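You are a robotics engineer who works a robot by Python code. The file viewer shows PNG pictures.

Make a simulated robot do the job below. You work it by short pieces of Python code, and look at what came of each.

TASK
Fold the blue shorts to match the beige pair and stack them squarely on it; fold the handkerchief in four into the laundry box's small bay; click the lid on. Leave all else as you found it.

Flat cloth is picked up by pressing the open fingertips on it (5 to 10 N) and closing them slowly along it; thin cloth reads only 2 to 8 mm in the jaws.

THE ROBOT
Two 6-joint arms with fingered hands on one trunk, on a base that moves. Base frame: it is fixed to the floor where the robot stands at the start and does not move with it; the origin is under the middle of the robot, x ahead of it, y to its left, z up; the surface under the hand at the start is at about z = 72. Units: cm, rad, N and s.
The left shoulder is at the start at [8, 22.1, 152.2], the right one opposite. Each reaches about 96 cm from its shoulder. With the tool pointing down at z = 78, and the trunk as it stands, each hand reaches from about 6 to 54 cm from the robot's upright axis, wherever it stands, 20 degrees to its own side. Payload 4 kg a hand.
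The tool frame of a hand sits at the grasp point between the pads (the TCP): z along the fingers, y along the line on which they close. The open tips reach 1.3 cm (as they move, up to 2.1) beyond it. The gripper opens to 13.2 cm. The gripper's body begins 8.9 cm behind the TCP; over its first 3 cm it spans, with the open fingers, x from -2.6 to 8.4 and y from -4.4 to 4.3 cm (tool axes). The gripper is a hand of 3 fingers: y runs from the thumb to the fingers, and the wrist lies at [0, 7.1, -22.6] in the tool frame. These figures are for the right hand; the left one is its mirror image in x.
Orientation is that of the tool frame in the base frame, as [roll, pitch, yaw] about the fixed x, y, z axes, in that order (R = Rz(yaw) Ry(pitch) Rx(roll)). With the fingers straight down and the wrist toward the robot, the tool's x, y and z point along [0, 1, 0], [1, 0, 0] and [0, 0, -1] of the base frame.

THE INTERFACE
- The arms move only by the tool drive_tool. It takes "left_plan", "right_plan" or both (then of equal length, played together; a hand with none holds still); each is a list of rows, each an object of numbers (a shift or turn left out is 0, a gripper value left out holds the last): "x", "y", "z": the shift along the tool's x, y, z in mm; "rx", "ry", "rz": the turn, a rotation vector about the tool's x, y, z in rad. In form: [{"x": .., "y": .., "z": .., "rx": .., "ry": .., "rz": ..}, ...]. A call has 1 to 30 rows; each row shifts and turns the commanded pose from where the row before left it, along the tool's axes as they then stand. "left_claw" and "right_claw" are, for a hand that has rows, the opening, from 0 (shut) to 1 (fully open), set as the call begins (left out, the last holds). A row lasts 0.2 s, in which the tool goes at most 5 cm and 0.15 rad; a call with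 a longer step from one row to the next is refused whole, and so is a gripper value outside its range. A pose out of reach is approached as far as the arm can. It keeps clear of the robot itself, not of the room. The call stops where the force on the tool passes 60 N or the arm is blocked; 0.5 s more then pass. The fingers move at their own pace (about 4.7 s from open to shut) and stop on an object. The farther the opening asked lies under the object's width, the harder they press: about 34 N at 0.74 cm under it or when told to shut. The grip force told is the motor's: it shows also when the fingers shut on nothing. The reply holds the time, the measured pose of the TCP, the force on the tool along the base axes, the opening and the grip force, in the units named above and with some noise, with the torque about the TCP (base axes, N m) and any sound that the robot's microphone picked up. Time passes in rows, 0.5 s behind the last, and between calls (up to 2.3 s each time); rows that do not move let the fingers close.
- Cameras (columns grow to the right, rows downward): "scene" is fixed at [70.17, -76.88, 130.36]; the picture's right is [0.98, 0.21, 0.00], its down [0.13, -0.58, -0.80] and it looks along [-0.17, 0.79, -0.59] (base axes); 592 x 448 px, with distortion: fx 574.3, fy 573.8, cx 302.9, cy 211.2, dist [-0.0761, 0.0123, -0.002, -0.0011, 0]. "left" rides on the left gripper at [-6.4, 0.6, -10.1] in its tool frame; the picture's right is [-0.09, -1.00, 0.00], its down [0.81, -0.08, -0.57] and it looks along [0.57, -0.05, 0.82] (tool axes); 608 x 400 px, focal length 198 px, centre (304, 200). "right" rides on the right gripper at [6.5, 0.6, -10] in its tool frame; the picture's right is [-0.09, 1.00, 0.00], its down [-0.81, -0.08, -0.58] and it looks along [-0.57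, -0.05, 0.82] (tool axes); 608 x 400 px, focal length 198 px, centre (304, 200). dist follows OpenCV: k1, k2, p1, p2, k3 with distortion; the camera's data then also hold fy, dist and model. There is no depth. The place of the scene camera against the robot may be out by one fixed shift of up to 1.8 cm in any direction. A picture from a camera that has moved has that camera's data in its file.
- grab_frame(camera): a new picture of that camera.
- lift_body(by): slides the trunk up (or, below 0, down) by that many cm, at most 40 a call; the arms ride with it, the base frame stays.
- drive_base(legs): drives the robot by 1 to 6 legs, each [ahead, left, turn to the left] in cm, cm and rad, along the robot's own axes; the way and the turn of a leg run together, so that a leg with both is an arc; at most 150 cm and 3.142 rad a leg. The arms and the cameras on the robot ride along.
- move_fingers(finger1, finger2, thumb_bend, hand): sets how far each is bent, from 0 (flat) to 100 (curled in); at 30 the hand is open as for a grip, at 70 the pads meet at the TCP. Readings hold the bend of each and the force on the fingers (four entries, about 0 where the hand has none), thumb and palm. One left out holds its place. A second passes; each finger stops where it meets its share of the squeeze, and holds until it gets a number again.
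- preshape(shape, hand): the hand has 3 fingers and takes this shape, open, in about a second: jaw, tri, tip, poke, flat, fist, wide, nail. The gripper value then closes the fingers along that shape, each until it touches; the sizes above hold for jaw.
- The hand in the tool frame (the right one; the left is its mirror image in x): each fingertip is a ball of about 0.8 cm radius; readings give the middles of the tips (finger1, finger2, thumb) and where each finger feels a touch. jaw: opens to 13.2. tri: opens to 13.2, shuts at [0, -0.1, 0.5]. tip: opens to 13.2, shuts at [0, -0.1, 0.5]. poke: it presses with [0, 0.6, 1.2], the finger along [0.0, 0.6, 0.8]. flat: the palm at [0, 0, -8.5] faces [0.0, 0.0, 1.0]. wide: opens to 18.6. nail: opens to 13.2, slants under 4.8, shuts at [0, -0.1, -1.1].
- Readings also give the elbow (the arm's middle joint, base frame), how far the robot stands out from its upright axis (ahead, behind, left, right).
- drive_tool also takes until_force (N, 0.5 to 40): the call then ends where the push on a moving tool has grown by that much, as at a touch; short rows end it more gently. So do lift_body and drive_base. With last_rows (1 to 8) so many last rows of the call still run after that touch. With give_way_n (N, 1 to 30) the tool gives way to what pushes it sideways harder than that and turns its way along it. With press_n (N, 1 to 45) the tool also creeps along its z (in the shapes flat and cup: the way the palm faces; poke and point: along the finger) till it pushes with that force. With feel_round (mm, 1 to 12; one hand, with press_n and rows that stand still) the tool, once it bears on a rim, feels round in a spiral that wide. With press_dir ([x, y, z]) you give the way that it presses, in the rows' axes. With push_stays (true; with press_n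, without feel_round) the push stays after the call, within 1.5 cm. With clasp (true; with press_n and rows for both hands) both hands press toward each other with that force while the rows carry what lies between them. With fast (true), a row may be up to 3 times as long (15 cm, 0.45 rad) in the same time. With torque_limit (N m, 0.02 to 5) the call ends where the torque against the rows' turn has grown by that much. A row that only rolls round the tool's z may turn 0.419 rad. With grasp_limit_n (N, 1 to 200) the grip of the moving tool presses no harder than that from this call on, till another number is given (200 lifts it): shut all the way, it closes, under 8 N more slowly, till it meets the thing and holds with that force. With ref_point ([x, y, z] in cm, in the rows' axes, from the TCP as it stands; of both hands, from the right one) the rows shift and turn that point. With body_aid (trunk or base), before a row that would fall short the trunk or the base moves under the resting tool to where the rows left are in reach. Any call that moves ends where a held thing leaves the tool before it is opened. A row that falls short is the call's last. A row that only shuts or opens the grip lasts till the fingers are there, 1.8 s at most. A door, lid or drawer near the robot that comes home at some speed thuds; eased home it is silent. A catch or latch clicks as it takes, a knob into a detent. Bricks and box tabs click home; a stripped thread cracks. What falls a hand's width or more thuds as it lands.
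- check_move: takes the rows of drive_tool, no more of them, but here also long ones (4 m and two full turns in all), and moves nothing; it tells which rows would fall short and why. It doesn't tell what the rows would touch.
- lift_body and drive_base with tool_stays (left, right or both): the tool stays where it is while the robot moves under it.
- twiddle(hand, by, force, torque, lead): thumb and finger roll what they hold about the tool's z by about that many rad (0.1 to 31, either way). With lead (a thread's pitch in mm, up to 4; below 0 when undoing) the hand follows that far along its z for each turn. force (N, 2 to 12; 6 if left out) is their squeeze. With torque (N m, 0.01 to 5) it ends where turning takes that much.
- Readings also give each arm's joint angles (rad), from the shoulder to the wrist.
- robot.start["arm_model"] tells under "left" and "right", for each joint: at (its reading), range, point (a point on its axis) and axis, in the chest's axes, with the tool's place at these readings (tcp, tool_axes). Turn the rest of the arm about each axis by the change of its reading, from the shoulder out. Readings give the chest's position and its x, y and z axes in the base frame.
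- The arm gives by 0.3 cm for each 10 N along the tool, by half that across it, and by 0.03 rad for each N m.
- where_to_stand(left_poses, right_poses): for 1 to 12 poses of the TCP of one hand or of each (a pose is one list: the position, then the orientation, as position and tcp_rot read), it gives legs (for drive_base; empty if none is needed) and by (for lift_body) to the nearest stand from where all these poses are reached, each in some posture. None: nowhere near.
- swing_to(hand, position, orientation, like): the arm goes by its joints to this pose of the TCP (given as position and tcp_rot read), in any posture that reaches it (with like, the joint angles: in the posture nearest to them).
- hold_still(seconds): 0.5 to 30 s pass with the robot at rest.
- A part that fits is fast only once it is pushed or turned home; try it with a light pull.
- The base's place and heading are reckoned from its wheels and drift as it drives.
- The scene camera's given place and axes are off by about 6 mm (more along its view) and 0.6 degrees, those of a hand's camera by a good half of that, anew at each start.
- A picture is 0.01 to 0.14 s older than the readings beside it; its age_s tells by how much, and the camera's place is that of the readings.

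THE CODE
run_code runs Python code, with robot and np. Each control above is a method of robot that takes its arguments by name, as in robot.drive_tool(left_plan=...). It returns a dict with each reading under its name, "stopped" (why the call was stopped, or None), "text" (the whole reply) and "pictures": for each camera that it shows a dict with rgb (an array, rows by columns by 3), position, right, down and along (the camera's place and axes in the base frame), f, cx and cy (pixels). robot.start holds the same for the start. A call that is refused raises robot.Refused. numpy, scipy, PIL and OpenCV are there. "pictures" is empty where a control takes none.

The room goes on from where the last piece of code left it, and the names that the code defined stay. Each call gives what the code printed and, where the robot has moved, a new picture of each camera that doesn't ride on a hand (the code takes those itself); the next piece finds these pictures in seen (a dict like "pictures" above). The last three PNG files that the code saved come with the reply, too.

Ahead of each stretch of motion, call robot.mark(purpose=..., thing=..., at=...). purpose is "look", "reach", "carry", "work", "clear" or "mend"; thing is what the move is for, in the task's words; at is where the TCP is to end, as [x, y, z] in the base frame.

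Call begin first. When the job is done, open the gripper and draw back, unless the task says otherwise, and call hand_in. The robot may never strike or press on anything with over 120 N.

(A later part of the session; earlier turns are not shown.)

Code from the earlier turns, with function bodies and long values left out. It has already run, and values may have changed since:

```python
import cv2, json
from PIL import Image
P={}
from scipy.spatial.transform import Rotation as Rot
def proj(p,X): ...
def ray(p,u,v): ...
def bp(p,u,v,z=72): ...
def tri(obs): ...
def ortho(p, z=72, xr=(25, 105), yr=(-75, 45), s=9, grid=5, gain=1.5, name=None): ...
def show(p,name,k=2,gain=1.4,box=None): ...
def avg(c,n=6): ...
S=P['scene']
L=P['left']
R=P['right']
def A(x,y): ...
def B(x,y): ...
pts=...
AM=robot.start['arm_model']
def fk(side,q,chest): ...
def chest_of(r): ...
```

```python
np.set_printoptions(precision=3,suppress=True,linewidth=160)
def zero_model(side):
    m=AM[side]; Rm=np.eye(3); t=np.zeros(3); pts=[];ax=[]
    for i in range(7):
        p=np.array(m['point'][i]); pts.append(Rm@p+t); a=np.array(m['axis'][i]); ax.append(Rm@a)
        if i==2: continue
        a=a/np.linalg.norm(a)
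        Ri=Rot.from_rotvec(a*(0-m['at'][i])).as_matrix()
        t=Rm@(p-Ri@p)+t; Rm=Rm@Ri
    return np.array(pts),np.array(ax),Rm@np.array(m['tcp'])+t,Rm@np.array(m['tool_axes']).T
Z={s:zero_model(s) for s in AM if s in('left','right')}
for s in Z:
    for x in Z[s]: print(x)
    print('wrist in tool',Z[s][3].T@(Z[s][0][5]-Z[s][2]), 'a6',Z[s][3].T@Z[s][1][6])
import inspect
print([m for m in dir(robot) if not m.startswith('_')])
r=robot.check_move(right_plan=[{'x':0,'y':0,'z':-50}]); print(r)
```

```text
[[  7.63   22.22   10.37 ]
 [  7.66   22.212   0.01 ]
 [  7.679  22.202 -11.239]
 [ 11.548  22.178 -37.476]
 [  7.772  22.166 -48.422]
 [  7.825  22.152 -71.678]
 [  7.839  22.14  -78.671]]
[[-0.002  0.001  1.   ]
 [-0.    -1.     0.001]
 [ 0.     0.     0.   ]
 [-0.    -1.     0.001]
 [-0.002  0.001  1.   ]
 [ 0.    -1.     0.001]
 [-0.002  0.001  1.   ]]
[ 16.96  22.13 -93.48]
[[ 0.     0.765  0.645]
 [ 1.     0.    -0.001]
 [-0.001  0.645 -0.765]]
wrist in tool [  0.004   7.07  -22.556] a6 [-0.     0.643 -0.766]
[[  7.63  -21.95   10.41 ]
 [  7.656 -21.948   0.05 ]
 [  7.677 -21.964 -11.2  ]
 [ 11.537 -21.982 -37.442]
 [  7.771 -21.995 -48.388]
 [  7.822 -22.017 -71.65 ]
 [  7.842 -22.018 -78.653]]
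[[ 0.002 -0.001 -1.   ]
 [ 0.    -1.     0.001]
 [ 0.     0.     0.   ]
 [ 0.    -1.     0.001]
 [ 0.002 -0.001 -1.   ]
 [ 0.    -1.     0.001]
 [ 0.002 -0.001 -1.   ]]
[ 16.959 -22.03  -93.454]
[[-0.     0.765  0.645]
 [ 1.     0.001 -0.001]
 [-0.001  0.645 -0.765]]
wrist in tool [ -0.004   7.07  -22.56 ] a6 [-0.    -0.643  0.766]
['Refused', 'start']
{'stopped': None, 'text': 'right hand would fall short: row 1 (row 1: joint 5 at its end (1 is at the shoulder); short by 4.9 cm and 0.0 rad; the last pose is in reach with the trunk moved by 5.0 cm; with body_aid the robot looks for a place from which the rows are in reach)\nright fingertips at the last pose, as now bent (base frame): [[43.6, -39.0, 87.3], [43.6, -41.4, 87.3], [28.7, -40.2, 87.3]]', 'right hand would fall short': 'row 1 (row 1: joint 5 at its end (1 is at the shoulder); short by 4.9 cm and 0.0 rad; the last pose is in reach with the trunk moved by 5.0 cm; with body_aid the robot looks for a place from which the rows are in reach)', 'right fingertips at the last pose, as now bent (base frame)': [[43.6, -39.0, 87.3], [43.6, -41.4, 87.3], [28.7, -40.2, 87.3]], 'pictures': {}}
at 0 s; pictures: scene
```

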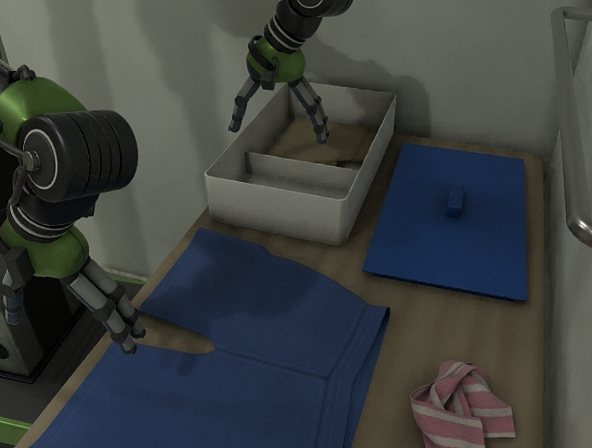

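```python
def Rz(a): c,s=np.cos(a),np.sin(a); return np.array([[c,-s,0],[s,c,0],[0,0,1.]])
def Ry(a): c,s=np.cos(a),np.sin(a); return np.array([[c,0,s],[0,1,0],[-s,0,c]])
def Rx(a): c,s=np.cos(a),np.sin(a); return np.array([[1,0,0],[0,c,-s],[0,s,c]])
R0=np.array([[0,.766,.643],[1,0,0],[0,.643,-.766]]); WT=np.array([0,7.07,-22.56])
LIM=np.array(AM['left']['range'])
e0=np.array([3.88,-37.48]); f0=np.array([-3.72,-34.2]); L1=np.linalg.norm(e0);L2=np.linalg.norm(f0)
a1=np.arctan2(e0[0],-e0[1]);a2=np.arctan2(f0[0],-f0[1])
def wrap(a): return (a+np.pi)%(2*np.pi)-np.pi
def ik(side,p,Rt,base):
    # base=(x,y,heading,chest z); returns list of (q,margin,pts)
    s=1 if side=='left' else -1
    Rb=Rz(base[2]); sh=Rb@np.array([7.66,22.1*s,0])+[base[0],base[1],base[3]]
    W=np.asarray(p)+Rt@WT; d=Rb.T@(W-sh)
    az=np.arctan2(d[1],d[0]); r=np.hypot(d[0],d[1]); D=np.hypot(r,d[2])
    if D>L1+L2-0.05 or D<20: return []
    g=np.arccos((D*D-L1*L1-L2*L2)/(2*L1*L2)); q3=g+a1-a2
    q1=np.arctan2(r,-d[2])-np.arctan2(L2*np.sin(g),L1+L2*np.cos(g))-a1
    Rf=Rb@Rz(az)@Ry(-(q1+q3)); M=Rf.T@Rt@R0.T
    E=sh+Rb@Rz(az)@Ry(-q1)@np.array([e0[0],0,e0[1]])
    out=[]
    for sg in (1,-1):
        b=sg*np.arccos(np.clip(M[2,2],-1,1))
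        a=np.arctan2(sg*M[1,2],sg*M[0,2]); c=np.arctan2(sg*M[2,1],-sg*M[2,0])
        q=np.array([s*az,q1,0,q3,s*a,-b,s*c])
        mg=np.minimum(q-LIM[:,0],LIM[:,1]-q); mg[2]=9; mg[3]=min(mg[3],g-0.15)
        out.append((q,mg.min(),(sh,E,W)))
    return out
for s in ['left','right']:
    st=robot.start
    print(ik(s,st[s+'_position'],Rot.from_euler('xyz',st[s+'_tcp_rot']).as_matrix(),(0.34,-0.13,0,152.21))[0],st[s+'_joint angles'])
TH=np.radians(-5.6); RT=Rz(TH)
def T(u,v,z): return RT@np.array([u,v,z],float)
def Ti(p): return RT.T@np.asarray(p,float)
def ori(az,tilt=0,tdir=0):
    # tool y points along table azimuth az (deg); then the hand is leaned by tilt (deg) so that its body goes toward azimuth tdir
    Rd=Rz(np.radians(az))@np.array([[0,1,0],[1,0,0],[0,0,-1.]])
    t=np.radians(tdir); ax=np.array([-np.sin(t),np.cos(t),0])
    return RT@Rot.from_rotvec(ax*np.radians(tilt)).as_matrix()@Rd
def segd(a,b,c,d):
    t=np.linspace(0,1,9)[:,None]; X=a+(b-a)*t; e=d-c
    s=np.clip(((X-c)@e)/(e@e+1e-9),0,1)[:,None]
    return np.linalg.norm(X-(c+s*e),axis=1).min()
def caps(side,p,Rt,pts):
    sh,E,W=pts; s=-1 if side=='left' else 1; p=np.asarray(p)
    a6=Rt@np.array([0,.643,-.766]); 
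    return [(sh,E,6.),(E,W,5.),(W,W,6.5),(W,W-a6*11,4.5),(p+Rt@[0,0,-12],p+Rt@[0,0,-12],5.),(p+Rt@[0,0,-1],p+Rt@[0,0,-9],3.),(p+Rt@[s*6.5,.6,-10],p+Rt@[s*6.5,.6,-12],2.2)]
def clear(c1,c2): return min(segd(a,b,c,d)-r-r2 for a,b,r in c1 for c,d,r2 in c2)
def tb(u,v,h,z): p=T(u,v,0); return (p[0],p[1],TH+np.radians(h),z)
import itertools
def foldpath(u,v0,vc,az,tilt,n=7,hf=0.75):
    r=v0-vc; out=[]
    for t in np.linspace(0,1,n):
        out.append((T(u,vc+r*np.cos(np.pi*t),73.3+hf*r*np.sin(np.pi*t)+1.5*t),ori(az,tilt*t,-90)))
    return out
res=[]
for far in ['left','right']:
  near='right' if far=='left' else 'left'
  for azf,azn in itertools.product([90,-90],[90,-90]):
    pf=foldpath(68.5,-13,-26.5,azf,35,5);pn=foldpath(42,-5,-26.5,azn,35,5)
    best=[]
    for bu,bv,bh,bz in itertools.product([0,4],[-45,-35,-25,-15,-5],[-20,0,20],[125,135,145,152]):
        b=tb(bu,bv,bh,bz); ok=True; mg=9; cl=99; sol=[]
        for (p1,R1),(p2,R2) in zip(pf,pn):
            s1=ik(far,p1,R1,b);s2=ik(near,p2,R2,b)
            if not s1 or not s2: ok=False;break
            mg=min(mg,s1[0][1],s2[0][1]); sol.append((s1[0],s2[0]))
            if mg<0: ok=False;break
        if not ok: continue
        for (p1,R1),(p2,R2),(s1,s2) in zip(pf,pn,sol):
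            cl=min(cl,clear(caps(far,p1,R1,s1[2]),caps(near,p2,R2,s2[2])))
        best.append((round(cl,1),round(mg,2),bu,bv,bh,bz))
    best.sort(reverse=True); print(far,azf,azn,best[:5])
```

```text
(array([-0.361,  0.426,  0.   ,  0.907,  0.25 , -1.989,  0.385]), np.float64(0.018457854409898555), (array([  8.  ,  21.97, 152.21]), array([ 25.791,  15.258, 119.679]), array([ 56.066,   3.836, 107.999]))) [-0.363, 0.417, 0.0, 0.93, 0.253, -1.998, 0.389]
(array([ 0.472,  0.077,  0.   ,  1.311, -0.327, -2.007, -0.518]), np.float64(2.439886947591674e-06), (array([  8.  , -22.23, 152.21]), array([ 14.001, -25.296, 115.137]), array([ 43.344, -40.287, 105.251]))) [0.476, 0.072, 0.0, 1.325, -0.332, -2.011, -0.524]
left 90 90 []
left 90 -90 [(np.float64(-7.6), np.float64(0.13), 0, -45, 0, 125), (np.float64(-8.3), np.float64(0.04), 4, -35, -20, 135), (np.float64(-9.0), np.float64(0.05), 0, -35, -20, 125), (np.float64(-9.2), np.float64(0.05), 4, -45, 0, 125)]
left -90 90 []
left -90 -90 []
right 90 90 []
right 90 -90 []
right -90 90 [(np.float64(-8.3), np.float64(0.03), 4, -35, 20, 135)]
right -90 -90 []
at 0 s; pictures: none, as the robot has not moved
```

```python
def evalpaths(paths,b,needclear=True):
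    mg=9;cl=99;el=999;sols={}
    for side,pp in paths.items():
        sols[side]=[]
        for p,Rt in pp:
            s=ik(side,p,Rt,b)
            if not s or s[0][1]<0: return None
            if sols[side] and np.abs(s[0][0]-sols[side][-1][0]).max()>2.5: return None
            sols[side].append(s[0]); mg=min(mg,s[0][1]); el=min(el,s[0][2][1][2])
    if len(paths)==2 and needclear:
        for i in range(len(paths['left'])):
            cl=min(cl,clear(*[caps(sd,*paths[sd][i],sols[sd][i][2]) for sd in ('left','right')]))
    return round(float(cl),1),round(float(mg),2),round(float(el))
for tf,tn in [(0,0),(20,35),(35,35)]:
 for far,hs,vs in [('left',[-30,-40,-50,-60,-70],[-25,-20,-15,-10,-5,0,5]),('right',[30,40,50,60],[-70,-60,-55,-50,-40])]:
  near='right' if far=='left' else 'left'
  for azf,azn in itertools.product([90,-90],[90,-90]):
    paths={far:foldpath(68.5,-13,-26.5,azf,tf,5),near:foldpath(42,-5,-26.5,azn,tn,5)}
    best=[]
    for bu,bv,bh,bz in itertools.product([0,3],vs,hs,[110,118,126,134]):
        e=evalpaths(paths,tb(bu,bv,bh,bz))
        if e and e[1]>0.05: best.append((*e,bu,bv,bh,bz))
    best.sort(reverse=True); print(tf,tn,far,azf,azn,best[:3])
```

```text
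0 0 left 90 90 [(-7.8, 0.07, 90, 3, 5, -70, 126), (-8.7, 0.14, 98, 3, 5, -60, 134), (-9.2, 0.07, 97, 3, -5, -60, 134)]
0 0 left 90 -90 [(-5.0, 0.06, 99, 0, -20, -30, 134), (-6.1, 0.08, 98, 0, -15, -50, 134), (-6.7, 0.09, 99, 0, -20, -40, 134)]
0 0 left -90 90 []
0 0 left -90 -90 []
0 0 right 90 90 []
0 0 right 90 -90 []
0 0 right -90 90 [(-5.2, 0.08, 98, 0, -40, 50, 134), (-7.6, 0.07, 97, 3, -40, 60, 134)]
0 0 right -90 -90 [(-9.8, 0.06, 97, 3, -50, 60, 134), (-11.1, 0.1, 98, 3, -55, 60, 134)]
20 35 left 90 90 []
20 35 left 90 -90 [(-6.0, 0.14, 99, 0, -25, -30, 134), (-6.2, 0.06, 98, 3, -20, -40, 134), (-6.7, 0.1, 98, 3, -25, -30, 134)]
20 35 left -90 90 []
20 35 left -90 -90 []
20 35 right 90 90 []
20 35 right 90 -90 []
20 35 right -90 90 []
20 35 right -90 -90 [(-6.9, 0.09, 76, 3, -70, 60, 110), (-10.0, 0.06, 90, 3, -60, 60, 126)]
35 35 left 90 90 []
35 35 left 90 -90 [(-6.2, 0.06, 98, 3, -20, -40, 134), (-6.9, 0.1, 98, 3, -25, -30, 134), (-7.7, 0.06, 91, 0, -25, -30, 126)]
35 35 left -90 90 []
35 35 left -90 -90 []
35 35 right 90 90 []
35 35 right 90 -90 []
35 35 right -90 90 []
35 35 right -90 -90 [(-4.5, 0.09, 75, 3, -70, 60, 110), (-10.3, 0.06, 89, 3, -60, 60, 126)]
at 0 s; pictures: none, as the robot has not moved
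```

```python
def orthoT(p,z=72,ur=(30,100),vr=(-55,45),s=10,grid=5,gain=1.6,name=None,marks=None):
    q=dict(p)
    for k in ('position','right','down','along'): q[k]=RT.T@np.asarray(p[k])
    im=ortho(q,z=z,xr=ur,yr=vr,s=s,grid=grid,gain=gain)
    for m in (marks or []):
        cv2.drawMarker(im,(int(round((vr[1]-m[1])*s)),int(round((ur[1]-m[0])*s))),(255,0,0),cv2.MARKER_CROSS,10,1)
    if name: Image.fromarray(im).save(name)
    return im
a=orthoT(L,z=73.8,ur=(35,67),vr=(8,42),s=20,grid=2,gain=2.2); b=orthoT(S,z=73.8,ur=(35,67),vr=(8,42),s=20,grid=2,gain=2.2)
Image.fromarray(np.hstack([a,b])).save('a.png')
a=orthoT(S,z=72.3,ur=(33,77),vr=(-54,4),s=20,grid=2,gain=2); b=orthoT(R,z=72.3,ur=(33,77),vr=(-54,4),s=20,grid=2,gain=2)
c=int((4+29)*20); a[:,c:]=b[:,c:]; Image.fromarray(a).save('b.png')
a=orthoT(L,z=81.4,ur=(35,67),vr=(-6,42),s=14,grid=2,gain=1.6); b=orthoT(S,z=81.4,ur=(35,67),vr=(-6,42),s=14,grid=2,gain=1.6)
Image.fromarray(np.hstack([a,b])).save('c.png')
```

```text
at 0 s; pictures: a.png, b.png, c.png
```

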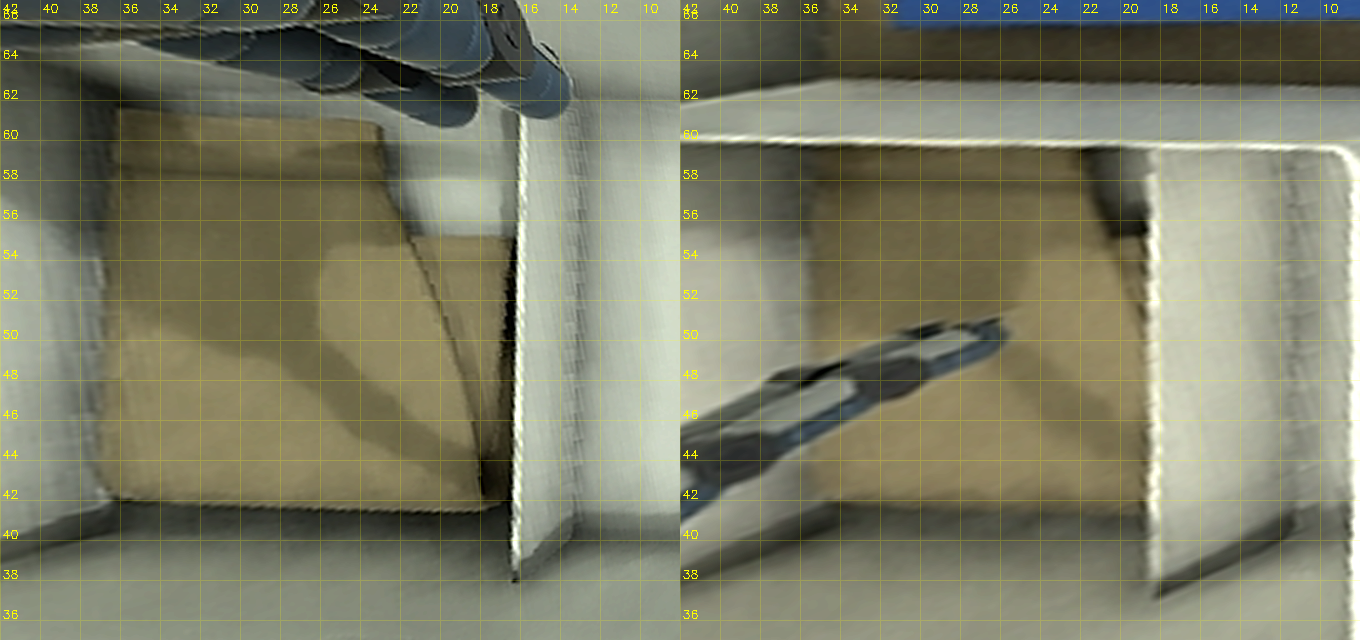

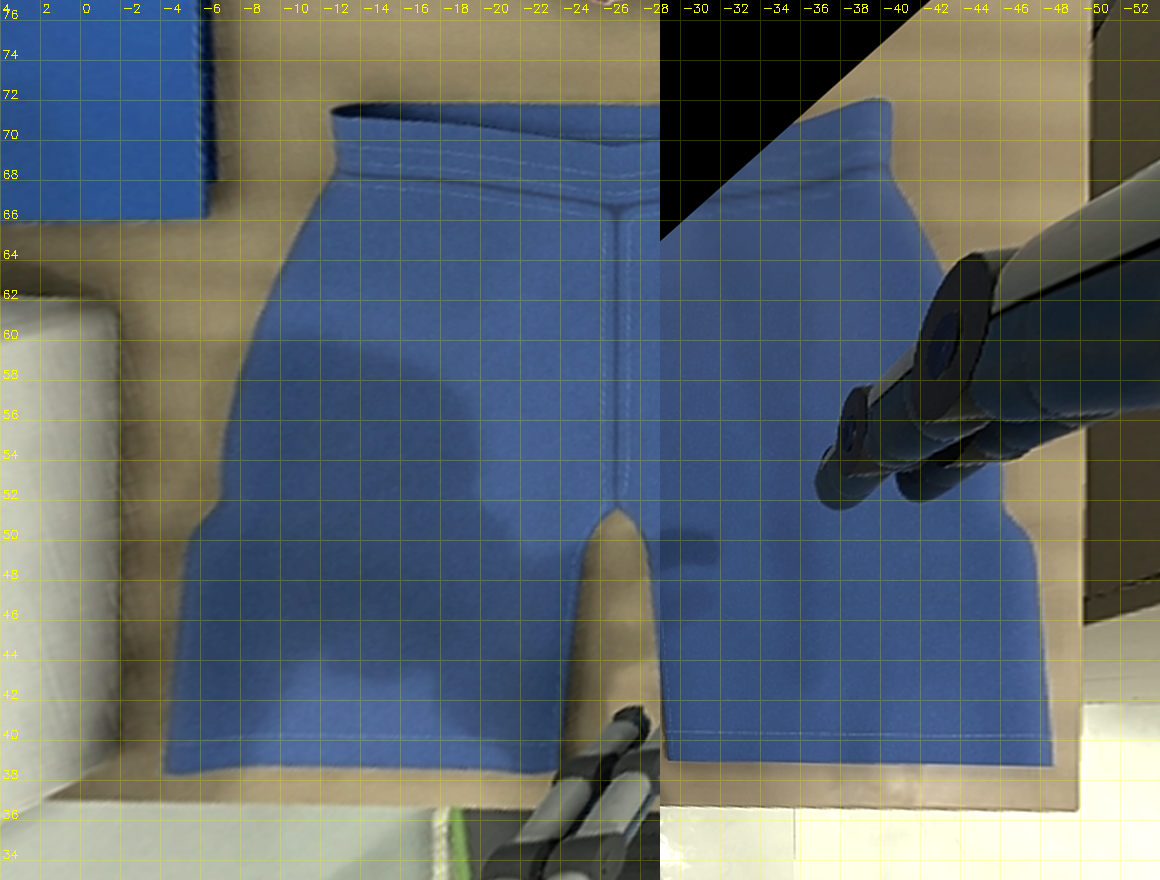

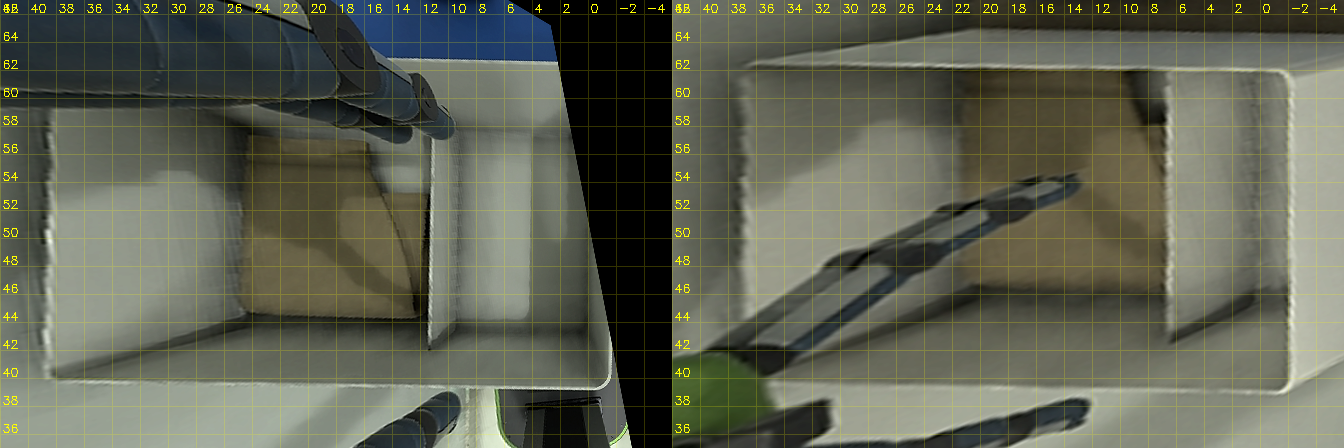

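```python
def ps(u,v,z,az,tilt=0,tdir=0): return (T(u,v,z),ori(az,tilt,tdir))
wait=ps(58,8,90,90)
pr=[ps(40.4,-6.3,82,-55),ps(40.4,-6.3,73.5,-55),ps(44,-17,79,-80,25,-90),ps(44,-17,79,-80,25,-90),ps(41.5,-30,88,-95,30,-95),ps(40.5,-46.5,75,-125,35,-125)]
pl=[wait,wait,wait,ps(69.5,-14.3,73.5,90),ps(69.5,-26.5,83,90,15,-90),ps(69.5,-39,75,90,30,-90)]
best=[]
for bu,bv,bh,bz in itertools.product([0,2,4],[-45,-40,-35,-30,-25,-20],[-30,-20,-10,0,10],[122,126,130,134,138]):
    e=evalpaths({'left':pl,'right':pr},tb(bu,bv,bh,bz))
    if e and e[1]>0.05: best.append((*e,bu,bv,bh,bz))
best.sort(reverse=True)
for b in best[:25]: print(b)
print([b for b in best if b[5]==0][:10])
# stage 2
for name,u,vs,zs,tl,bvs in [('pick',52.2,(-30,-43),(73.8,104),(0,0),[-45,-40,-35,-30]),('place',43,(33,20),(76,104),(15,0),[-10,-5,0,5,10])]:
  for azl,azr in [(-90,-90),(180,180),(0,0),(0,180),(180,0)][1:]:
    best=[]
    paths={'left':[ps(u,vs[0],z,azl,t,0) for z,t in zip(zs,tl)],'right':[ps(u,vs[1],z,azr,t,0) for z,t in zip(zs,tl)]}
    for bu,bv,bh,bz in itertools.product([0,3],bvs,[-15,0,15,30],[130,138,146,152,158]):
        e=evalpaths(paths,tb(bu,bv,bh,bz))
        if e : best.append((*e,bu,bv,bh,bz))
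    best.sort(key=lambda b:-b[1]); print(name,azl,azr,best[:5])
```

```text
[]
pick 180 180 [(-0.0, 0.21, 115, 3, -35, 0, 152), (-0.0, 0.2, 114, 3, -35, -15, 152), (-0.0, 0.19, 115, 0, -35, 0, 152), (-0.0, 0.17, 115, 3, -40, 0, 152), (-0.0, 0.17, 109, 3, -35, 0, 146)]
pick 0 0 []
pick 0 180 []
pick 180 0 []
place 180 180 [(0.0, 0.24, 111, 0, -10, 30, 146), (0.0, 0.22, 110, 3, -10, 30, 146), (0.0, 0.21, 115, 3, -5, 30, 152), (0.0, 0.2, 102, 0, -10, 15, 138), (0.0, 0.2, 109, 3, -5, 15, 146)]
place 0 0 []
place 0 180 []
place 180 0 []
at 0 s; pictures: none, as the robot has not moved
```

```python
def dbg(pl,pr,b):
    for i in range(max(len(pl),len(pr))):
        o=[];cs=[]
        for sd,pp in (('left',pl),('right',pr)):
            if i>=len(pp): continue
            s=ik(sd,*pp[i],b)
            if s: o.append(f"{sd[0]} {np.round(s[0][0][[0,1,3,4,5,6]],2)} m{s[0][1]:.2f} E{np.round(Ti(s[0][2][1]))}"); cs.append(caps(sd,*pp[i],s[0][2]))
            else: o.append(sd[0]+' out')
        print(i,*o,'cl %.1f'%clear(*cs) if len(cs)==2 else '')
dbg(pl,pr,tb(3,-33,0,132))
```

```text
0 l [ 0.5   0.51  1.51  0.79 -2.23  1.5 ] m-0.22 E[ 30.  -1. 101.] r [-0.9   0.47  1.33  0.66 -1.56  1.94] m0.44 E[ 23. -39. 100.] cl 2.7
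1 l [ 0.5   0.51  1.51  0.79 -2.23  1.5 ] m-0.22 E[ 30.  -1. 101.] r [-0.9   0.47  1.08  0.68 -1.37  1.79] m0.64 E[ 23. -39. 100.] cl 7.0
2 l [ 0.5   0.51  1.51  0.79 -2.23  1.5 ] m-0.22 E[ 30.  -1. 101.] r [-0.57  0.08  1.65  1.04 -1.24  1.84] m0.76 E[ 16. -51.  95.] cl 17.3
3 l [ 0.06  0.64  0.79  0.7  -1.51  1.44] m0.43 E[ 36.  -9. 104.] r [-0.57  0.08  1.65  1.04 -1.24  1.84] m0.76 E[ 16. -51.  95.] cl 8.1
4 l [-0.24  0.67  1.06  0.42 -1.61  1.86] m0.40 E[ 36. -17. 105.] r [-0.26 -0.18  2.14  1.11 -1.41  2.06] m0.43 E[  8. -56.  94.] cl 8.4
5 l out r [ 0.34 -0.47  1.93  1.33 -1.28  1.54] m0.64 E[ -2. -51.  97.]
at 0 s; pictures: none, as the robot has not moved
```

```python
wait=ps(58,5,86,110,20,180)
pr=[ps(40.4,-6.3,82,-55),ps(40.4,-6.3,73.5,-55),ps(44,-17,79,-80,25,-90),ps(44,-17,79,-80,25,-90),ps(41.5,-30,88,-95,30,-95),ps(40.5,-46.5,75,-125,35,-125)]
pl=[wait,wait,wait,ps(69.5,-14.3,73.5,90),ps(69.5,-26.5,83,90,15,-90),ps(69.5,-39,75,90,30,-90)]
best=[]
for bu,bv,bh,bz in itertools.product([0,2,4],[-50,-45,-40,-35,-30,-25,-20],[-30,-20,-10,0,10],[118,122,126,130,134,138]):
    e=evalpaths({'left':pl,'right':pr},tb(bu,bv,bh,bz))
    if e and e[1]>0.05: best.append((*e,bu,bv,bh,bz))
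best.sort(reverse=True)
for b in best[:15]: print(b)
print([b for b in best if b[5]==0][:10])
dbg(pl,pr,tb(2,-38,-10,126))
# towel rail
for z in (95,100,105,110):
    print(z,[np.round(Ti(bp(S,*q,z)),1) for q in [(556,12),(575,225),(592,14)]])
```

```text
(3.2, 0.06, 84, 4, -20, -20, 122)
(2.9, 0.09, 85, 4, -25, -10, 122)
(2.9, 0.07, 96, 4, -20, -30, 134)
(2.7, 0.18, 92, 2, -20, -30, 130)
(2.7, 0.14, 89, 0, -20, -30, 126)
(2.3, 0.07, 85, 0, -20, -30, 122)
(2.2, 0.18, 92, 4, -20, -30, 130)
(2.2, 0.16, 100, 4, -25, -30, 138)
(2.1, 0.17, 92, 4, -25, -20, 130)
(2.1, 0.12, 88, 2, -20, -30, 126)
(2.1, 0.07, 84, 0, -25, -20, 122)
(2.0, 0.12, 88, 2, -25, -20, 126)
(1.9, 0.08, 89, 2, -30, -10, 126)
(1.7, 0.1, 97, 2, -30, -20, 134)
(1.6, 0.19, 96, 2, -25, -30, 134)
[(1.3, 0.12, 88, 4, -35, 0, 126), (1.3, 0.08, 84, 2, -35, 0, 122), (0.7, 0.14, 92, 4, -40, 0, 130), (0.7, 0.06, 84, 4, -35, 0, 122), (0.5, 0.11, 88, 2, -40, 0, 126), (0.4, 0.08, 85, 0, -40, 0, 122), (-0.1, 0.08, 88, 4, -40, 0, 126), (-0.6, 0.07, 89, 2, -45, 0, 126), (-0.6, 0.06, 85, 0, -45, 0, 122)]
0 l [ 0.88  0.29  1.85  0.97 -1.95  1.57] m0.06 E[24. -8. 91.] r [-1.08  0.74  1.04  0.66 -1.55  1.93] m0.46 E[ 23. -39. 101.] cl -0.5
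1 l [ 0.88  0.29  1.85  0.97 -1.95  1.57] m0.06 E[24. -8. 91.] r [-1.08  0.75  0.77  0.68 -1.35  1.77] m0.41 E[ 23. -39. 101.] cl 3.3
2 l [ 0.88  0.29  1.85  0.97 -1.95  1.57] m0.06 E[24. -8. 91.] r [-0.8   0.29  1.54  0.99 -1.26  1.96] m0.75 E[ 18. -53.  91.] cl 13.0
3 l [ 0.36  0.54  1.14  0.7  -1.77  1.5 ] m0.23 E[ 36. -13.  96.] r [-0.8   0.29  1.54  0.99 -1.26  1.96] m0.75 E[ 18. -53.  91.] cl 1.8
4 l [ 0.03  0.58  1.39  0.45 -1.87  1.87] m0.13 E[ 37. -21.  97.] r [-0.56  0.06  2.08  1.02 -1.39  2.27] m0.49 E[ 11. -59.  89.] cl 4.0
5 l [-0.27  0.73  0.88  0.16 -1.53  2.01] m0.48 E[ 38. -29. 101.] r [-0.14 -0.38  2.05  1.21 -1.05  1.85] m0.52 E[ -5. -61.  90.] cl 16.1
95 [array([90.9, 57. , 95. ]), array([ 89.9, -17.8,  95. ]), array([98.1, 58.5, 95. ])]
100 [array([ 89. ,  39.1, 100. ]), array([ 88.1, -25.2, 100. ]), array([ 95.2,  40.4, 100. ])]
105 [array([ 87.1,  21.2, 105. ]), array([ 86.3, -32.5, 105. ]), array([ 92.2,  22.3, 105. ])]
110 [array([ 85.2,   3.3, 110. ]), array([ 84.5, -39.8, 110. ]), array([ 89.3,   4.1, 110. ])]
at 0 s; pictures: none, as the robot has not moved
```

```python
wait=ps(53,10,86,110,25,180)
pl=[wait,wait,wait,ps(69.5,-14.3,73.5,90),ps(69.5,-26.5,83,90,15,-90),ps(69.5,-39,75,90,30,-90)]
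p2l=[ps(52.2,-30,73.8,0),ps(52.2,-30,80,0),ps(52,-30,104,0,30,180)]
p2r=[ps(52.2,-44,73.8,180),ps(52.2,-44,80,180),ps(52,-44,104,180,30,180)]
best=[]
for bu,bv,bh in itertools.product([2,4],[-45,-40,-37,-35,-32,-30,-25],[-20,-15,-10,-5,0,10]):
    e1=[(evalpaths({'left':pl,'right':pr},tb(bu,bv,bh,bz)),bz) for bz in (122,125,128,131,134)]
    e1=[e for e in e1 if e[0]]
    e2=[(evalpaths({'left':p2l,'right':p2r},tb(bu,bv,bh,bz)),bz) for bz in (134,138,142,146,150)]
    e2=[e for e in e2 if e[0]]
    if e1 and e2:
        a=max(e1,key=lambda e:e[0][1]);b=max(e2,key=lambda e:e[0][1]); best.append((min(a[0][1],b[0][1]),bu,bv,bh,a,b))
best.sort(reverse=True)
for b in best[:14]: print(b)
p3l=[ps(62,33.3,104,0,30,180),ps(60,33.3,95,0,20,180),ps(50,33.3,83,0,5,180),ps(44,33.3,76,0)]
p3r=[ps(62,19.3,104,180,30,180),ps(60,19.3,95,180,20,180),ps(50,19.3,83,180,5,180),ps(44,19.3,76,180)]
best=[]
for bu,bv,bh,bz in itertools.product([2,4],[-10,-5,0,5,8],[0,10,20,30],[134,138,142,146,150]):
    e=evalpaths({'left':p3l,'right':p3r},tb(bu,bv,bh,bz))
    if e: best.append((e[1],e[0],bu,bv,bh,bz))
best.sort(reverse=True); print(best[:12])
```

```text
[]
at 0 s; pictures: none, as the robot has not moved
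```

```python
dbg(pl,pr,tb(3,-35,-5,128));print()
dbg(p2l,p2r,tb(3,-35,-5,142));print()
dbg(p3l,p3r,tb(2,0,0,146))
```

```text
0 l [ 0.9   0.17  1.92  1.02 -1.95  1.43] m0.06 E[20. -6. 92.] r [-0.99  0.59  1.26  0.66 -1.6   1.97] m0.41 E[ 24. -39.  99.] cl 5.6
1 l [ 0.9   0.17  1.92  1.02 -1.95  1.43] m0.06 E[20. -6. 92.] r [-0.99  0.57  1.03  0.67 -1.41  1.82] m0.60 E[ 23. -39.  99.] cl 8.4
2 l [ 0.9   0.17  1.92  1.02 -1.95  1.43] m0.06 E[20. -6. 92.] r [-0.68  0.17  1.65  1.   -1.27  1.93] m0.74 E[ 17. -52.  92.] cl 18.2
3 l [ 0.2   0.55  1.07  0.7  -1.68  1.52] m0.33 E[ 35. -11.  98.] r [-0.68  0.17  1.65  1.   -1.27  1.93] m0.74 E[ 17. -52.  92.] cl 4.2
4 l [-0.12  0.61  1.28  0.44 -1.78  1.89] m0.23 E[ 37. -19.  99.] r [-0.41 -0.07  2.15  1.06 -1.42  2.2 ] m0.41 E[ 10. -57.  90.] cl 6.3
5 l [-0.4   0.88  0.53  0.16 -1.33  2.03] m0.16 E[ 40. -28. 107.] r [ 0.11 -0.45  2.04  1.28 -1.17  1.7 ] m0.53 E[ -4. -55.  93.] cl 19.8

0 l [-0.25  0.37  0.94  0.23 -1.98  0.36] m0.03 E[ 29. -19. 109.] r [-0.45  0.04  1.39 -0.32 -0.79 -2.63] m0.37 E[ 14. -56. 105.] cl 0.3
1 l [-0.25  0.32  1.21  0.26 -2.18  0.42] m-0.18 E[ 27. -19. 108.] r [-0.45  0.02  1.6  -0.28 -0.97 -2.7 ] m0.30 E[ 13. -56. 105.] cl 0.3
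2 l [-0.36  0.19  2.15  0.12 -2.5   0.54] m-0.49 E[ 22. -18. 106.] r [-0.57 -0.14  2.29 -0.53 -1.04 -2.67] m0.28 E[  8. -58. 104.] cl 0.3

0 l [ 0.23  0.37  1.74 -0.05 -2.28 -0.26] m-0.28 E[ 27.  26. 113.] r [-0.87  0.46  1.38 -0.97 -1.06 -2.14] m0.86 E[ 23.  -7. 114.] cl -0.7
1 l [ 0.22  0.36  1.51 -0.09 -2.21 -0.27] m-0.20 E[ 26.  26. 112.] r [-0.86  0.47  1.19 -0.87 -1.02 -2.07] m0.83 E[ 23.  -7. 114.] cl -0.6
2 l [ 0.24  0.24  1.31 -0.16 -2.14 -0.29] m-0.13 E[ 22.  25. 111.] r [-0.92  0.41  1.02 -0.72 -1.03 -1.96] m0.66 E[ 21.  -7. 113.] cl -0.7
3 l [ 0.26  0.18  1.17 -0.19 -2.02 -0.29] m-0.01 E[ 20.  25. 110.] r [-0.99  0.41  0.83 -0.72 -0.95 -1.81] m0.47 E[ 20.  -7. 113.] cl -0.1
at 0 s; pictures: none, as the robot has not moved
```

```python
from scipy.spatial.transform import Slerp
from scipy.interpolate import PchipInterpolator
ST=dict(robot.start)
def upd(r):
    for k,v in r.items():
        if k not in('pictures',): ST[k]=v
    return r
def pose(s): return np.array(ST[s+'_position'],float),Rot.from_euler('xyz',ST[s+'_tcp_rot']).as_matrix()
def curbase():
    c=ST['chest position'];a=ST['chest axes'][0]; return (c[0],c[1],np.arctan2(a[1],a[0]),c[2])
def curve(wps,ts):
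    Pp=PchipInterpolator(ts,np.array([w[0] for w in wps]))
    sl=Slerp(ts,Rot.from_matrix(np.array([w[1] for w in wps])))
    return lambda t:(Pp(t),sl(np.clip(t,ts[0],ts[-1])).as_matrix())
def torows(poses):
    rows=[]
    for (p0,Ra),(p1,Rb) in zip(poses[:-1],poses[1:]):
        d=Ra.T@(p1-p0)*10; w=Rot.from_matrix(Ra.T@Rb).as_rotvec()
        rows.append(dict(x=float(d[0]),y=float(d[1]),z=float(d[2]),rx=float(w[0]),ry=float(w[1]),rz=float(w[2])))
    return rows
def plan(left=None,right=None,step=3.0,rstep=0.14,nmin=2,ts=None,start=None,ease=0.3):
    W={s:[(start or {}).get(s) or pose(s)]+list(w) for s,w in (('left',left),('right',right)) if w}
    m=len(next(iter(W.values())))
    if ts is None:
        seg=[max(max(np.linalg.norm(w[i+1][0]-w[i][0])/step,Rot.from_matrix(w[i][1].T@w[i+1][1]).magnitude()/rstep) for w in W.values())+1e-3 for i in range(m-1)]
        ts=np.r_[0,np.cumsum(seg)]
    ts=np.array(ts,float)/ts[-1]
    C={s:curve(w,ts) for s,w in W.items()}
    for n in range(nmin,200):
        t=np.linspace(0,1,n+1); t=(1-ease)*t+ease*(1-np.cos(np.pi*t))/2
        Ps={s:[C[s](x) for x in t] for s in W}; Rw={s:torows(Ps[s]) for s in W}
        if all(np.linalg.norm([r['x'],r['y'],r['z']])<=step*10 and np.linalg.norm([r['rx'],r['ry'],r['rz']])<=rstep+0.008 for s in W for r in Rw[s]): break
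    return Ps,Rw
def verify(Ps,b=None):
    b=b or curbase(); n=len(next(iter(Ps.values()))); mg={};cl=99
    for i in range(n):
        cs=[]
        for s in ('left','right'):
            p=Ps[s][i] if s in Ps else pose(s); so=ik(s,*p,b)
            if not so: mg[s]=(-9,i); continue
            cs.append(caps(s,*p,so[0][2]))
            if s in Ps and so[0][1]<mg.get(s,(9,))[0]: mg[s]=(round(float(so[0][1]),2),i,np.round(so[0][0],2).tolist())
        if len(cs)==2: cl=min(cl,clear(*cs))
    print('rows',n-1,'margin',mg,'clear %.1f'%cl)
def chk(Rw):
    print(robot.check_move(**{s+'_plan':r[:30] for s,r in Rw.items()})['text'])
def rep(r=None,sides=('left','right')):
    if r is not None: print('t',r.get('time_s'),'stopped:',r['stopped'],[ (k,r[k]) for k in r if 'sound' in k or 'heard' in k])
    for s in sides:
        p,Rm=pose(s); tips=[np.round(Ti(p+Rm@np.array(t)),1).tolist() for t in ST[s+'_fingertips']]
        print(s,np.round(Ti(p),2),'w',ST[s+'_width'],'g',ST[s+'_grasp_force'],'F',ST[s+'_ft_force'],'tips',tips,'q',ST[s+'_joint angles'])
    b=curbase(); print('base',np.round(Ti([b[0],b[1],b[3]]),1),round(np.degrees(b[2]-TH),1))
def run(Rw,**kw):
    n=len(next(iter(Rw.values()))); r=None
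    k=int(np.ceil(n/30)); m=int(np.ceil(n/k))
    for i in range(0,n,m):
        r=upd(robot.drive_tool(**{s+'_plan':x[i:i+m] for s,x in Rw.items()},**kw))
        if r['stopped'] or 'short' in r['text']: print(r['text'][:500]); 
        if r['stopped']: break
    return r
def mark(pu,th,at): robot.mark(purpose=pu,thing=th,at=[round(float(x),1) for x in at])
wait=ps(53,10,86,110,25,180)
Ps,Rw=plan(left=[ps(50.5,9,85.7,50,18,180),wait],right=[ps(40.2,-32,82,-20,12,180),ps(40.4,-25,82,-55,5,180)])
verify(Ps);chk(Rw)
for t in (0,.33,.66,1): dbg([wait],[Ps['right'][-1]],tb(3*t,-33*t,5.6-13.6*t,152))
dbg([wait],[Ps['right'][-1]],tb(3,-33,-8,128))
dbg(pl,pr,tb(3,-33,-8,128))
```

```text
rows 15 margin {'left': (0.02, 0, [-0.36, 0.43, 0.0, 0.91, 0.25, -1.99, 0.39]), 'right': (0.0, 0, [0.47, 0.08, 0.0, 1.31, -0.33, -2.01, -0.52])} clear 24.8
every row is in reach
left fingertips at the last pose, as now bent (base frame): [[53.3, 12.3, 85.0], [51.2, 11.6, 84.0], [55.4, -2.4, 86.8]]
right fingertips at the last pose, as now bent (base frame): [[42.4, -34.6, 82.0], [40.3, -35.8, 81.9], [34.0, -22.2, 81.3]]
0 l [-0.27 -0.02  1.43  0.8  -0.79  1.54] m1.07 E[  9.  22. 114.] r [ 0.38 -0.08  1.48  0.46 -1.87  0.68] m0.14 E[ 11. -22. 114.] cl 24.8
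0 l [ 0.14 -0.1   1.51  0.91 -1.04  1.27] m0.97 E[  8.  11. 114.] r [-0.04 -0.09  1.49  0.58 -1.7   0.98] m0.31 E[  9. -33. 114.] cl 24.8
0 l [ 0.56 -0.06  1.48  0.94 -1.31  1.05] m0.69 E[ 12.   1. 114.] r [-0.44 -0.    1.4   0.65 -1.52  1.23] m0.49 E[ 12. -43. 115.] cl 24.8
0 l [ 0.95  0.08  1.32  0.92 -1.54  0.86] m0.47 E[ 18.  -7. 115.] r [-0.76  0.18  1.18  0.67 -1.34  1.4 ] m0.67 E[ 16. -50. 116.] cl 22.7
0 l [ 0.95  0.13  1.98  1.03 -1.95  1.44] m0.06 E[20. -6. 91.] r [-0.76  0.2   1.86  0.69 -1.89  1.84] m0.11 E[ 17. -49.  92.] cl 16.5
0 l [ 0.95  0.13  1.98  1.03 -1.95  1.44] m0.06 E[20. -6. 91.] r [-1.01  0.57  1.29  0.67 -1.63  1.95] m0.38 E[ 23. -38.  99.] cl 5.7
1 l [ 0.95  0.13  1.98  1.03 -1.95  1.44] m0.06 E[20. -6. 91.] r [-1.01  0.55  1.06  0.68 -1.44  1.8 ] m0.57 E[ 22. -38.  98.] cl 8.3
2 l [ 0.95  0.13  1.98  1.03 -1.95  1.44] m0.06 E[20. -6. 91.] r [-0.69  0.17  1.65  1.02 -1.31  1.91] m0.70 E[ 16. -51.  92.] cl 18.3
3 l [ 0.23  0.51  1.14  0.7  -1.69  1.55] m0.32 E[ 35. -10.  97.] r [-0.69  0.17  1.65  1.02 -1.31  1.91] m0.70 E[ 16. -51.  92.] cl 4.4
4 l [-0.09  0.58  1.32  0.43 -1.78  1.92] m0.23 E[ 37. -18.  99.] r [-0.4  -0.05  2.14  1.1  -1.46  2.17] m0.43 E[  9. -55.  90.] cl 7.0
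5 l [-0.38  0.86  0.56  0.16 -1.34  2.06] m0.20 E[ 41. -28. 107.] r [ 0.12 -0.41  2.01  1.28 -1.24  1.7 ] m0.56 E[ -3. -53.  92.] cl 20.0
at 0 s; pictures: scene
```

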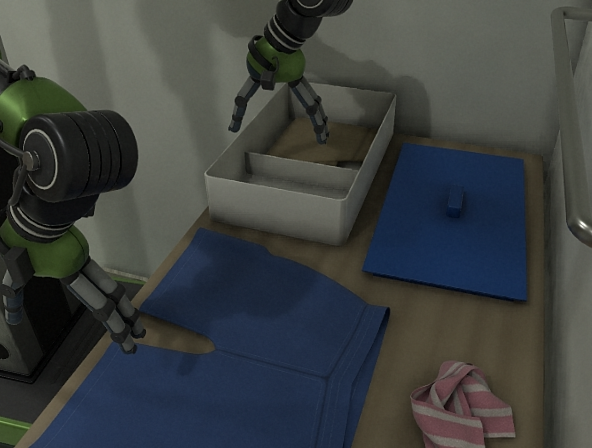

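```python
Ps,Rw=plan(left=[ps(50.5,9,85.7,50,18,180),wait],right=[ps(40.2,-26,82,-20,12,180),ps(40.4,-13,80,-55,0,180)])
verify(Ps);chk(Rw)
mark('reach','blue shorts',Ps['right'][-1][0])
r=run(Rw,left_claw=0.27,right_claw=0.27); rep(r); print(r['text'])
P1={c:avg(c,3) for c in ('scene','left','right')}
show(P1['left'],'a.png');show(P1['right'],'b.png')
```

```text
rows 15 margin {'left': (0.02, 0, [-0.36, 0.43, 0.0, 0.91, 0.25, -1.99, 0.39]), 'right': (-0.01, 1, [0.46, 0.06, 0.0, 1.34, -0.27, -2.01, -0.45])} clear 13.2
every row is in reach
left fingertips at the last pose, as now bent (base frame): [[53.3, 12.3, 85.0], [51.2, 11.6, 84.0], [55.4, -2.4, 86.8]]
right fingertips at the last pose, as now bent (base frame): [[43.5, -22.7, 79.5], [41.4, -23.8, 79.5], [35.1, -10.3, 79.6]]
t 3.7 stopped: None []
left [53.01 10.02 85.96] w 3.5 g 0.0 F [-0.8, -0.6, -0.8] tips [[53.4, 12.9, 85.6], [51.3, 12.1, 84.7], [54.0, 7.5, 86.0]] q [-0.267, -0.03, 0.0, 1.442, 0.799, -0.787, 1.538]
right [ 40.29 -12.91  79.97] w 3.5 g 0.1 F [1.2, -0.1, -0.1] tips [[42.7, -14.4, 79.4], [40.8, -15.8, 79.4], [38.8, -10.7, 79.6]] q [0.024, -0.049, 0.0, 1.375, 0.592, -1.705, 1.0]
base [  0.3  -0.  152.2] 5.6
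time_s: 3.7
left_position: [53.73, 4.8, 85.96]
left_tcp_rot: [-2.982, 0.407, -2.856]
left_ft_force: [-0.8, -0.6, -0.8]
left_moment: [0.05, -0.19, 0.07]
left_width: 3.5
left_grasp_force: 0.0
left_shape: jaw
left_bend: [59.0, 59.0, 59.0]
left_finger forces: [0.1, 0.0, 0.1, 0.0, 0.0, 0.0]
left_fingertips: [[-1.12, 2.63, 0.51], [1.22, 2.62, 0.46], [-0.02, -2.7, 0.36]]
left_joint angles: [-0.267, -0.03, 0.0, 1.442, 0.799, -0.787, 1.538]
left_elbow: [10.6, 21.4, 114.6]
right_position: [38.84, -16.78, 79.97]
right_tcp_rot: [-3.14, 0.002, 0.511]
right_ft_force: [1.2, -0.1, -0.1]
right_moment: [0.02, 0.21, 0.01]
right_width: 3.5
right_grasp_force: 0.1
right_shape: jaw
right_bend: [59.0, 59.0, 60.0]
right_finger forces: [0.0, 0.0, 0.0, 0.1, 0.0, 0.0]
right_fingertips: [[1.14, 2.63, 0.52], [-1.22, 2.64, 0.52], [0.05, -2.67, 0.37]]
right_joint angles: [0.024, -0.049, 0.0, 1.375, 0.592, -1.705, 1.0]
right_elbow: [9.9, -22.1, 114.6]
left joints allow a turn about the tool's z of: [5.236, -0.524]
right joints allow a turn about the tool's z of: [1.745, -4.189]
trunk travel left (down, up): [-77.5, 6.5]
robot x, y, heading: [0.32, -0.38, 0.0]
stands out: [56.0, 29.0, 31.0, 30.0]
chest position: [0.25, -0.03, 152.21]
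chest axes: [[1.0, 0.0, -0.0016], [0.0, 1.0, 0.0002], [0.0016, -0.0002, 1.0]]
at 4 s; pictures: scene, a.png, b.png
```

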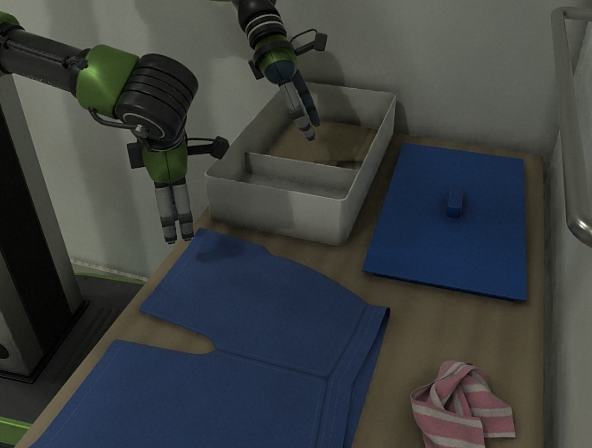

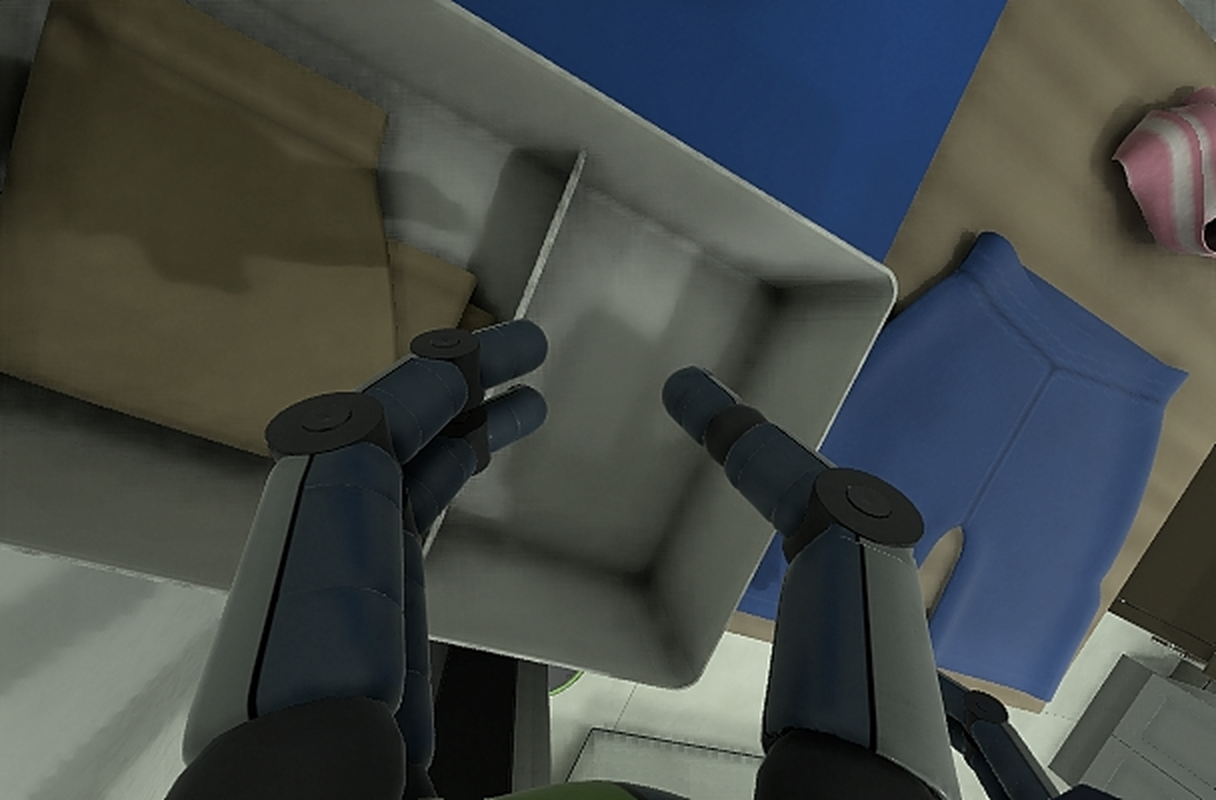

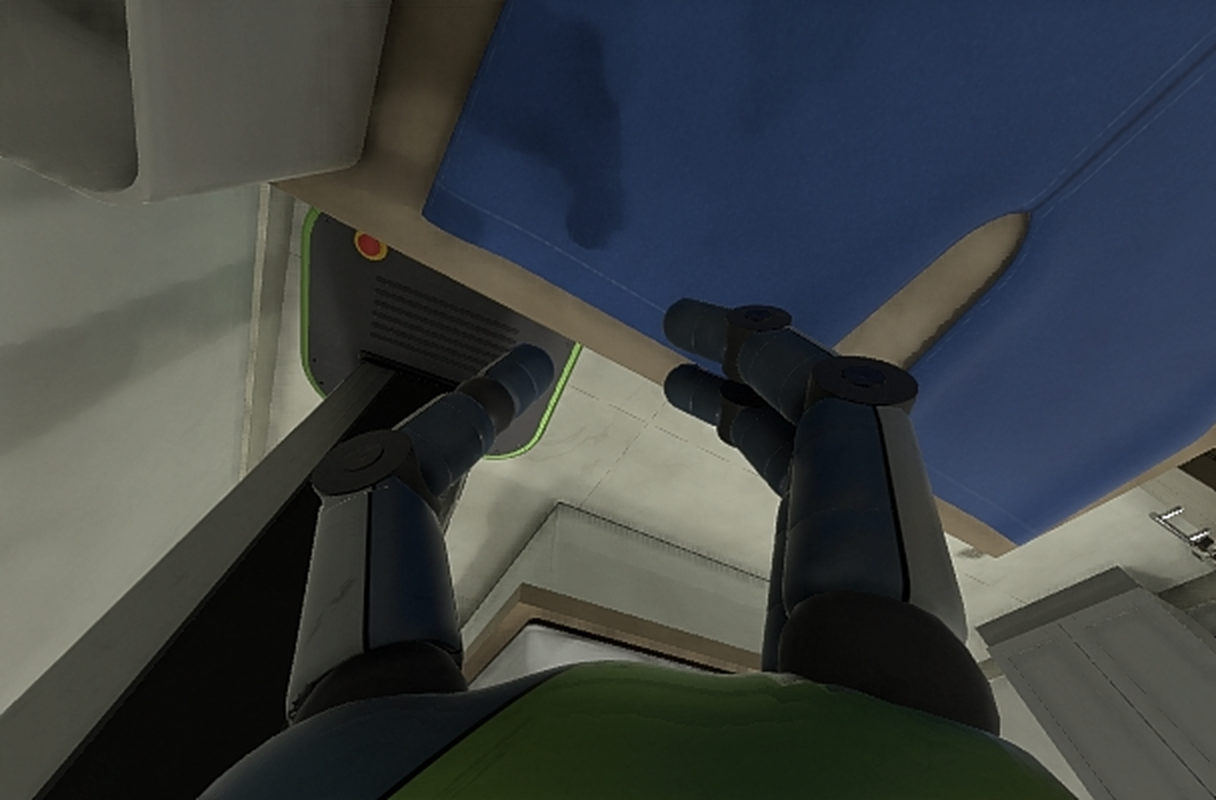

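```python
L1p=P1['left'];R1p=P1['right'];S1p=P1['scene']
def H(x,y): return (x/2-.5,y/2-.5)
pts={'beige waist side corner':[(L1p,*H(388,115)),(L,*A(178,467))],
'beige waistband/side':[(L1p,*H(378,170)),(L,*A(305,472))],
'divider top +u':[(L1p,*H(584,152)),(S,*B(842,503))],
'rim far -v':[(L1p,*H(897,280)),(S,*B(772,650))],
'rim near -v':[(L1p,*H(692,686)),(S,*B(76,520)),(R1p,*H(140,200))],
'hem corner':[(R1p,*H(423,214)),(S,*H(400,456))],
'crotch':[(R1p,*H(1029,213)),(R,457,10),(L1p,*H(960,527)),(S,215,348.5)],
'hem R':[(R1p,*H(1015,545)),(R,*H(589,451)),(L1p,*H(1052,702))],
'table corner':[(R1p,*H(1000,557)),(R,*H(557,465)),(L1p,*H(1043,715))],
'waist R':[(R,*H(1168,347)),(L1p,*H(1188,373))],
}
for k,v in pts.items():
    X,e=tri(v); print(k,Ti(X),e)
# finger shape in the tool frame
p,Rm=pose('right')
for nm,uv,x in [('f knuckle1',(862,378),2.3),('f knuckle2',(760,317),2.1),('t knuckle1',(362,458),1.1),('f base',(880,640),2.3),('t base',(380,680),1.1),('f outer',(918,385),2.3),('t outer',(313,475),1.1)]:
    o=Rm.T@(R1p['position']-p); d=Rm.T@ray(R1p,*H(*uv)); print(nm,o+d*(x-o[0])/d[0])
a=orthoT(L1p,z=73.5,ur=(35,67),vr=(-4,38),s=20,grid=2,gain=2.4,name='a.png')
S2=S1p['rgb'].copy()
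im=Image.fromarray(np.clip(S2*1.6,0,255).astype(np.uint8)).crop((100,0,400,260)).resize((1200,1040),Image.LANCZOS); im=np.array(im)
for s in ('left','right'):
    p,Rm=pose(s)
    for t in ST[s+'_fingertips']:
        uv=(proj(S1p,p+Rm@np.array(t))-[100,0]+.5)*4; d=np.linalg.norm(p-S1p['position']); cv2.circle(im,tuple(int(x) for x in uv),int(4*574*.8/d),(255,0,0),1)
Image.fromarray(im).save('b.png')
```

```text
beige waist side corner [60.156 22.291 74.742] [array([ 1.5, -1.4]), array([1.4, 0.6])]
beige waistband/side [57.591 22.207 74.363] [array([ 0.4, -0.4]), array([0.4, 0.2])]
divider top +u [61.145 13.108 77.568] [array([-0.,  7.]), array([ 3. , -1.1])]
rim far -v [61.873 -1.731 81.292] [array([-0.2,  0.5]), array([ 0.4, -0. ])]
rim near -v [39.446 -1.74  81.159] [array([ 0.7, -2.8]), array([1.9, 1.6]), array([-9. , 12.4])]
hem corner [39.233 -4.816 72.768] [array([0.1, 6. ]), array([2.8, 0.5])]
crotch [ 51.631 -26.648  72.242] [array([1.2, 5.3]), array([ 1.4, -1.9]), array([-1.8, -1.7]), array([ 0.8, -0.2])]
hem R [ 38.751 -47.47   73.276] [array([4.5, 4.5]), array([-0.5, -0.9]), array([-3.6, -3. ])]
table corner [ 36.636 -49.62   72.442] [array([1.3, 4.9]), array([ 1.1, -0.5]), array([-2.8, -3.3])]
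waist R [ 71.231 -40.011  73.114] [array([1.3, 0.6]), array([-1.2,  0.1])]
f knuckle1 [ 2.3    4.827 -3.924]
f knuckle2 [ 2.1    4.073 -0.541]
t knuckle1 [ 1.1   -5.212 -3.772]
f base [ 2.3    2.787 -8.275]
t base [ 1.1   -2.727 -7.996]
f outer [ 2.3    5.591 -4.266]
t outer [ 1.1   -6.039 -4.201]
at 4 s; pictures: a.png, b.png
```

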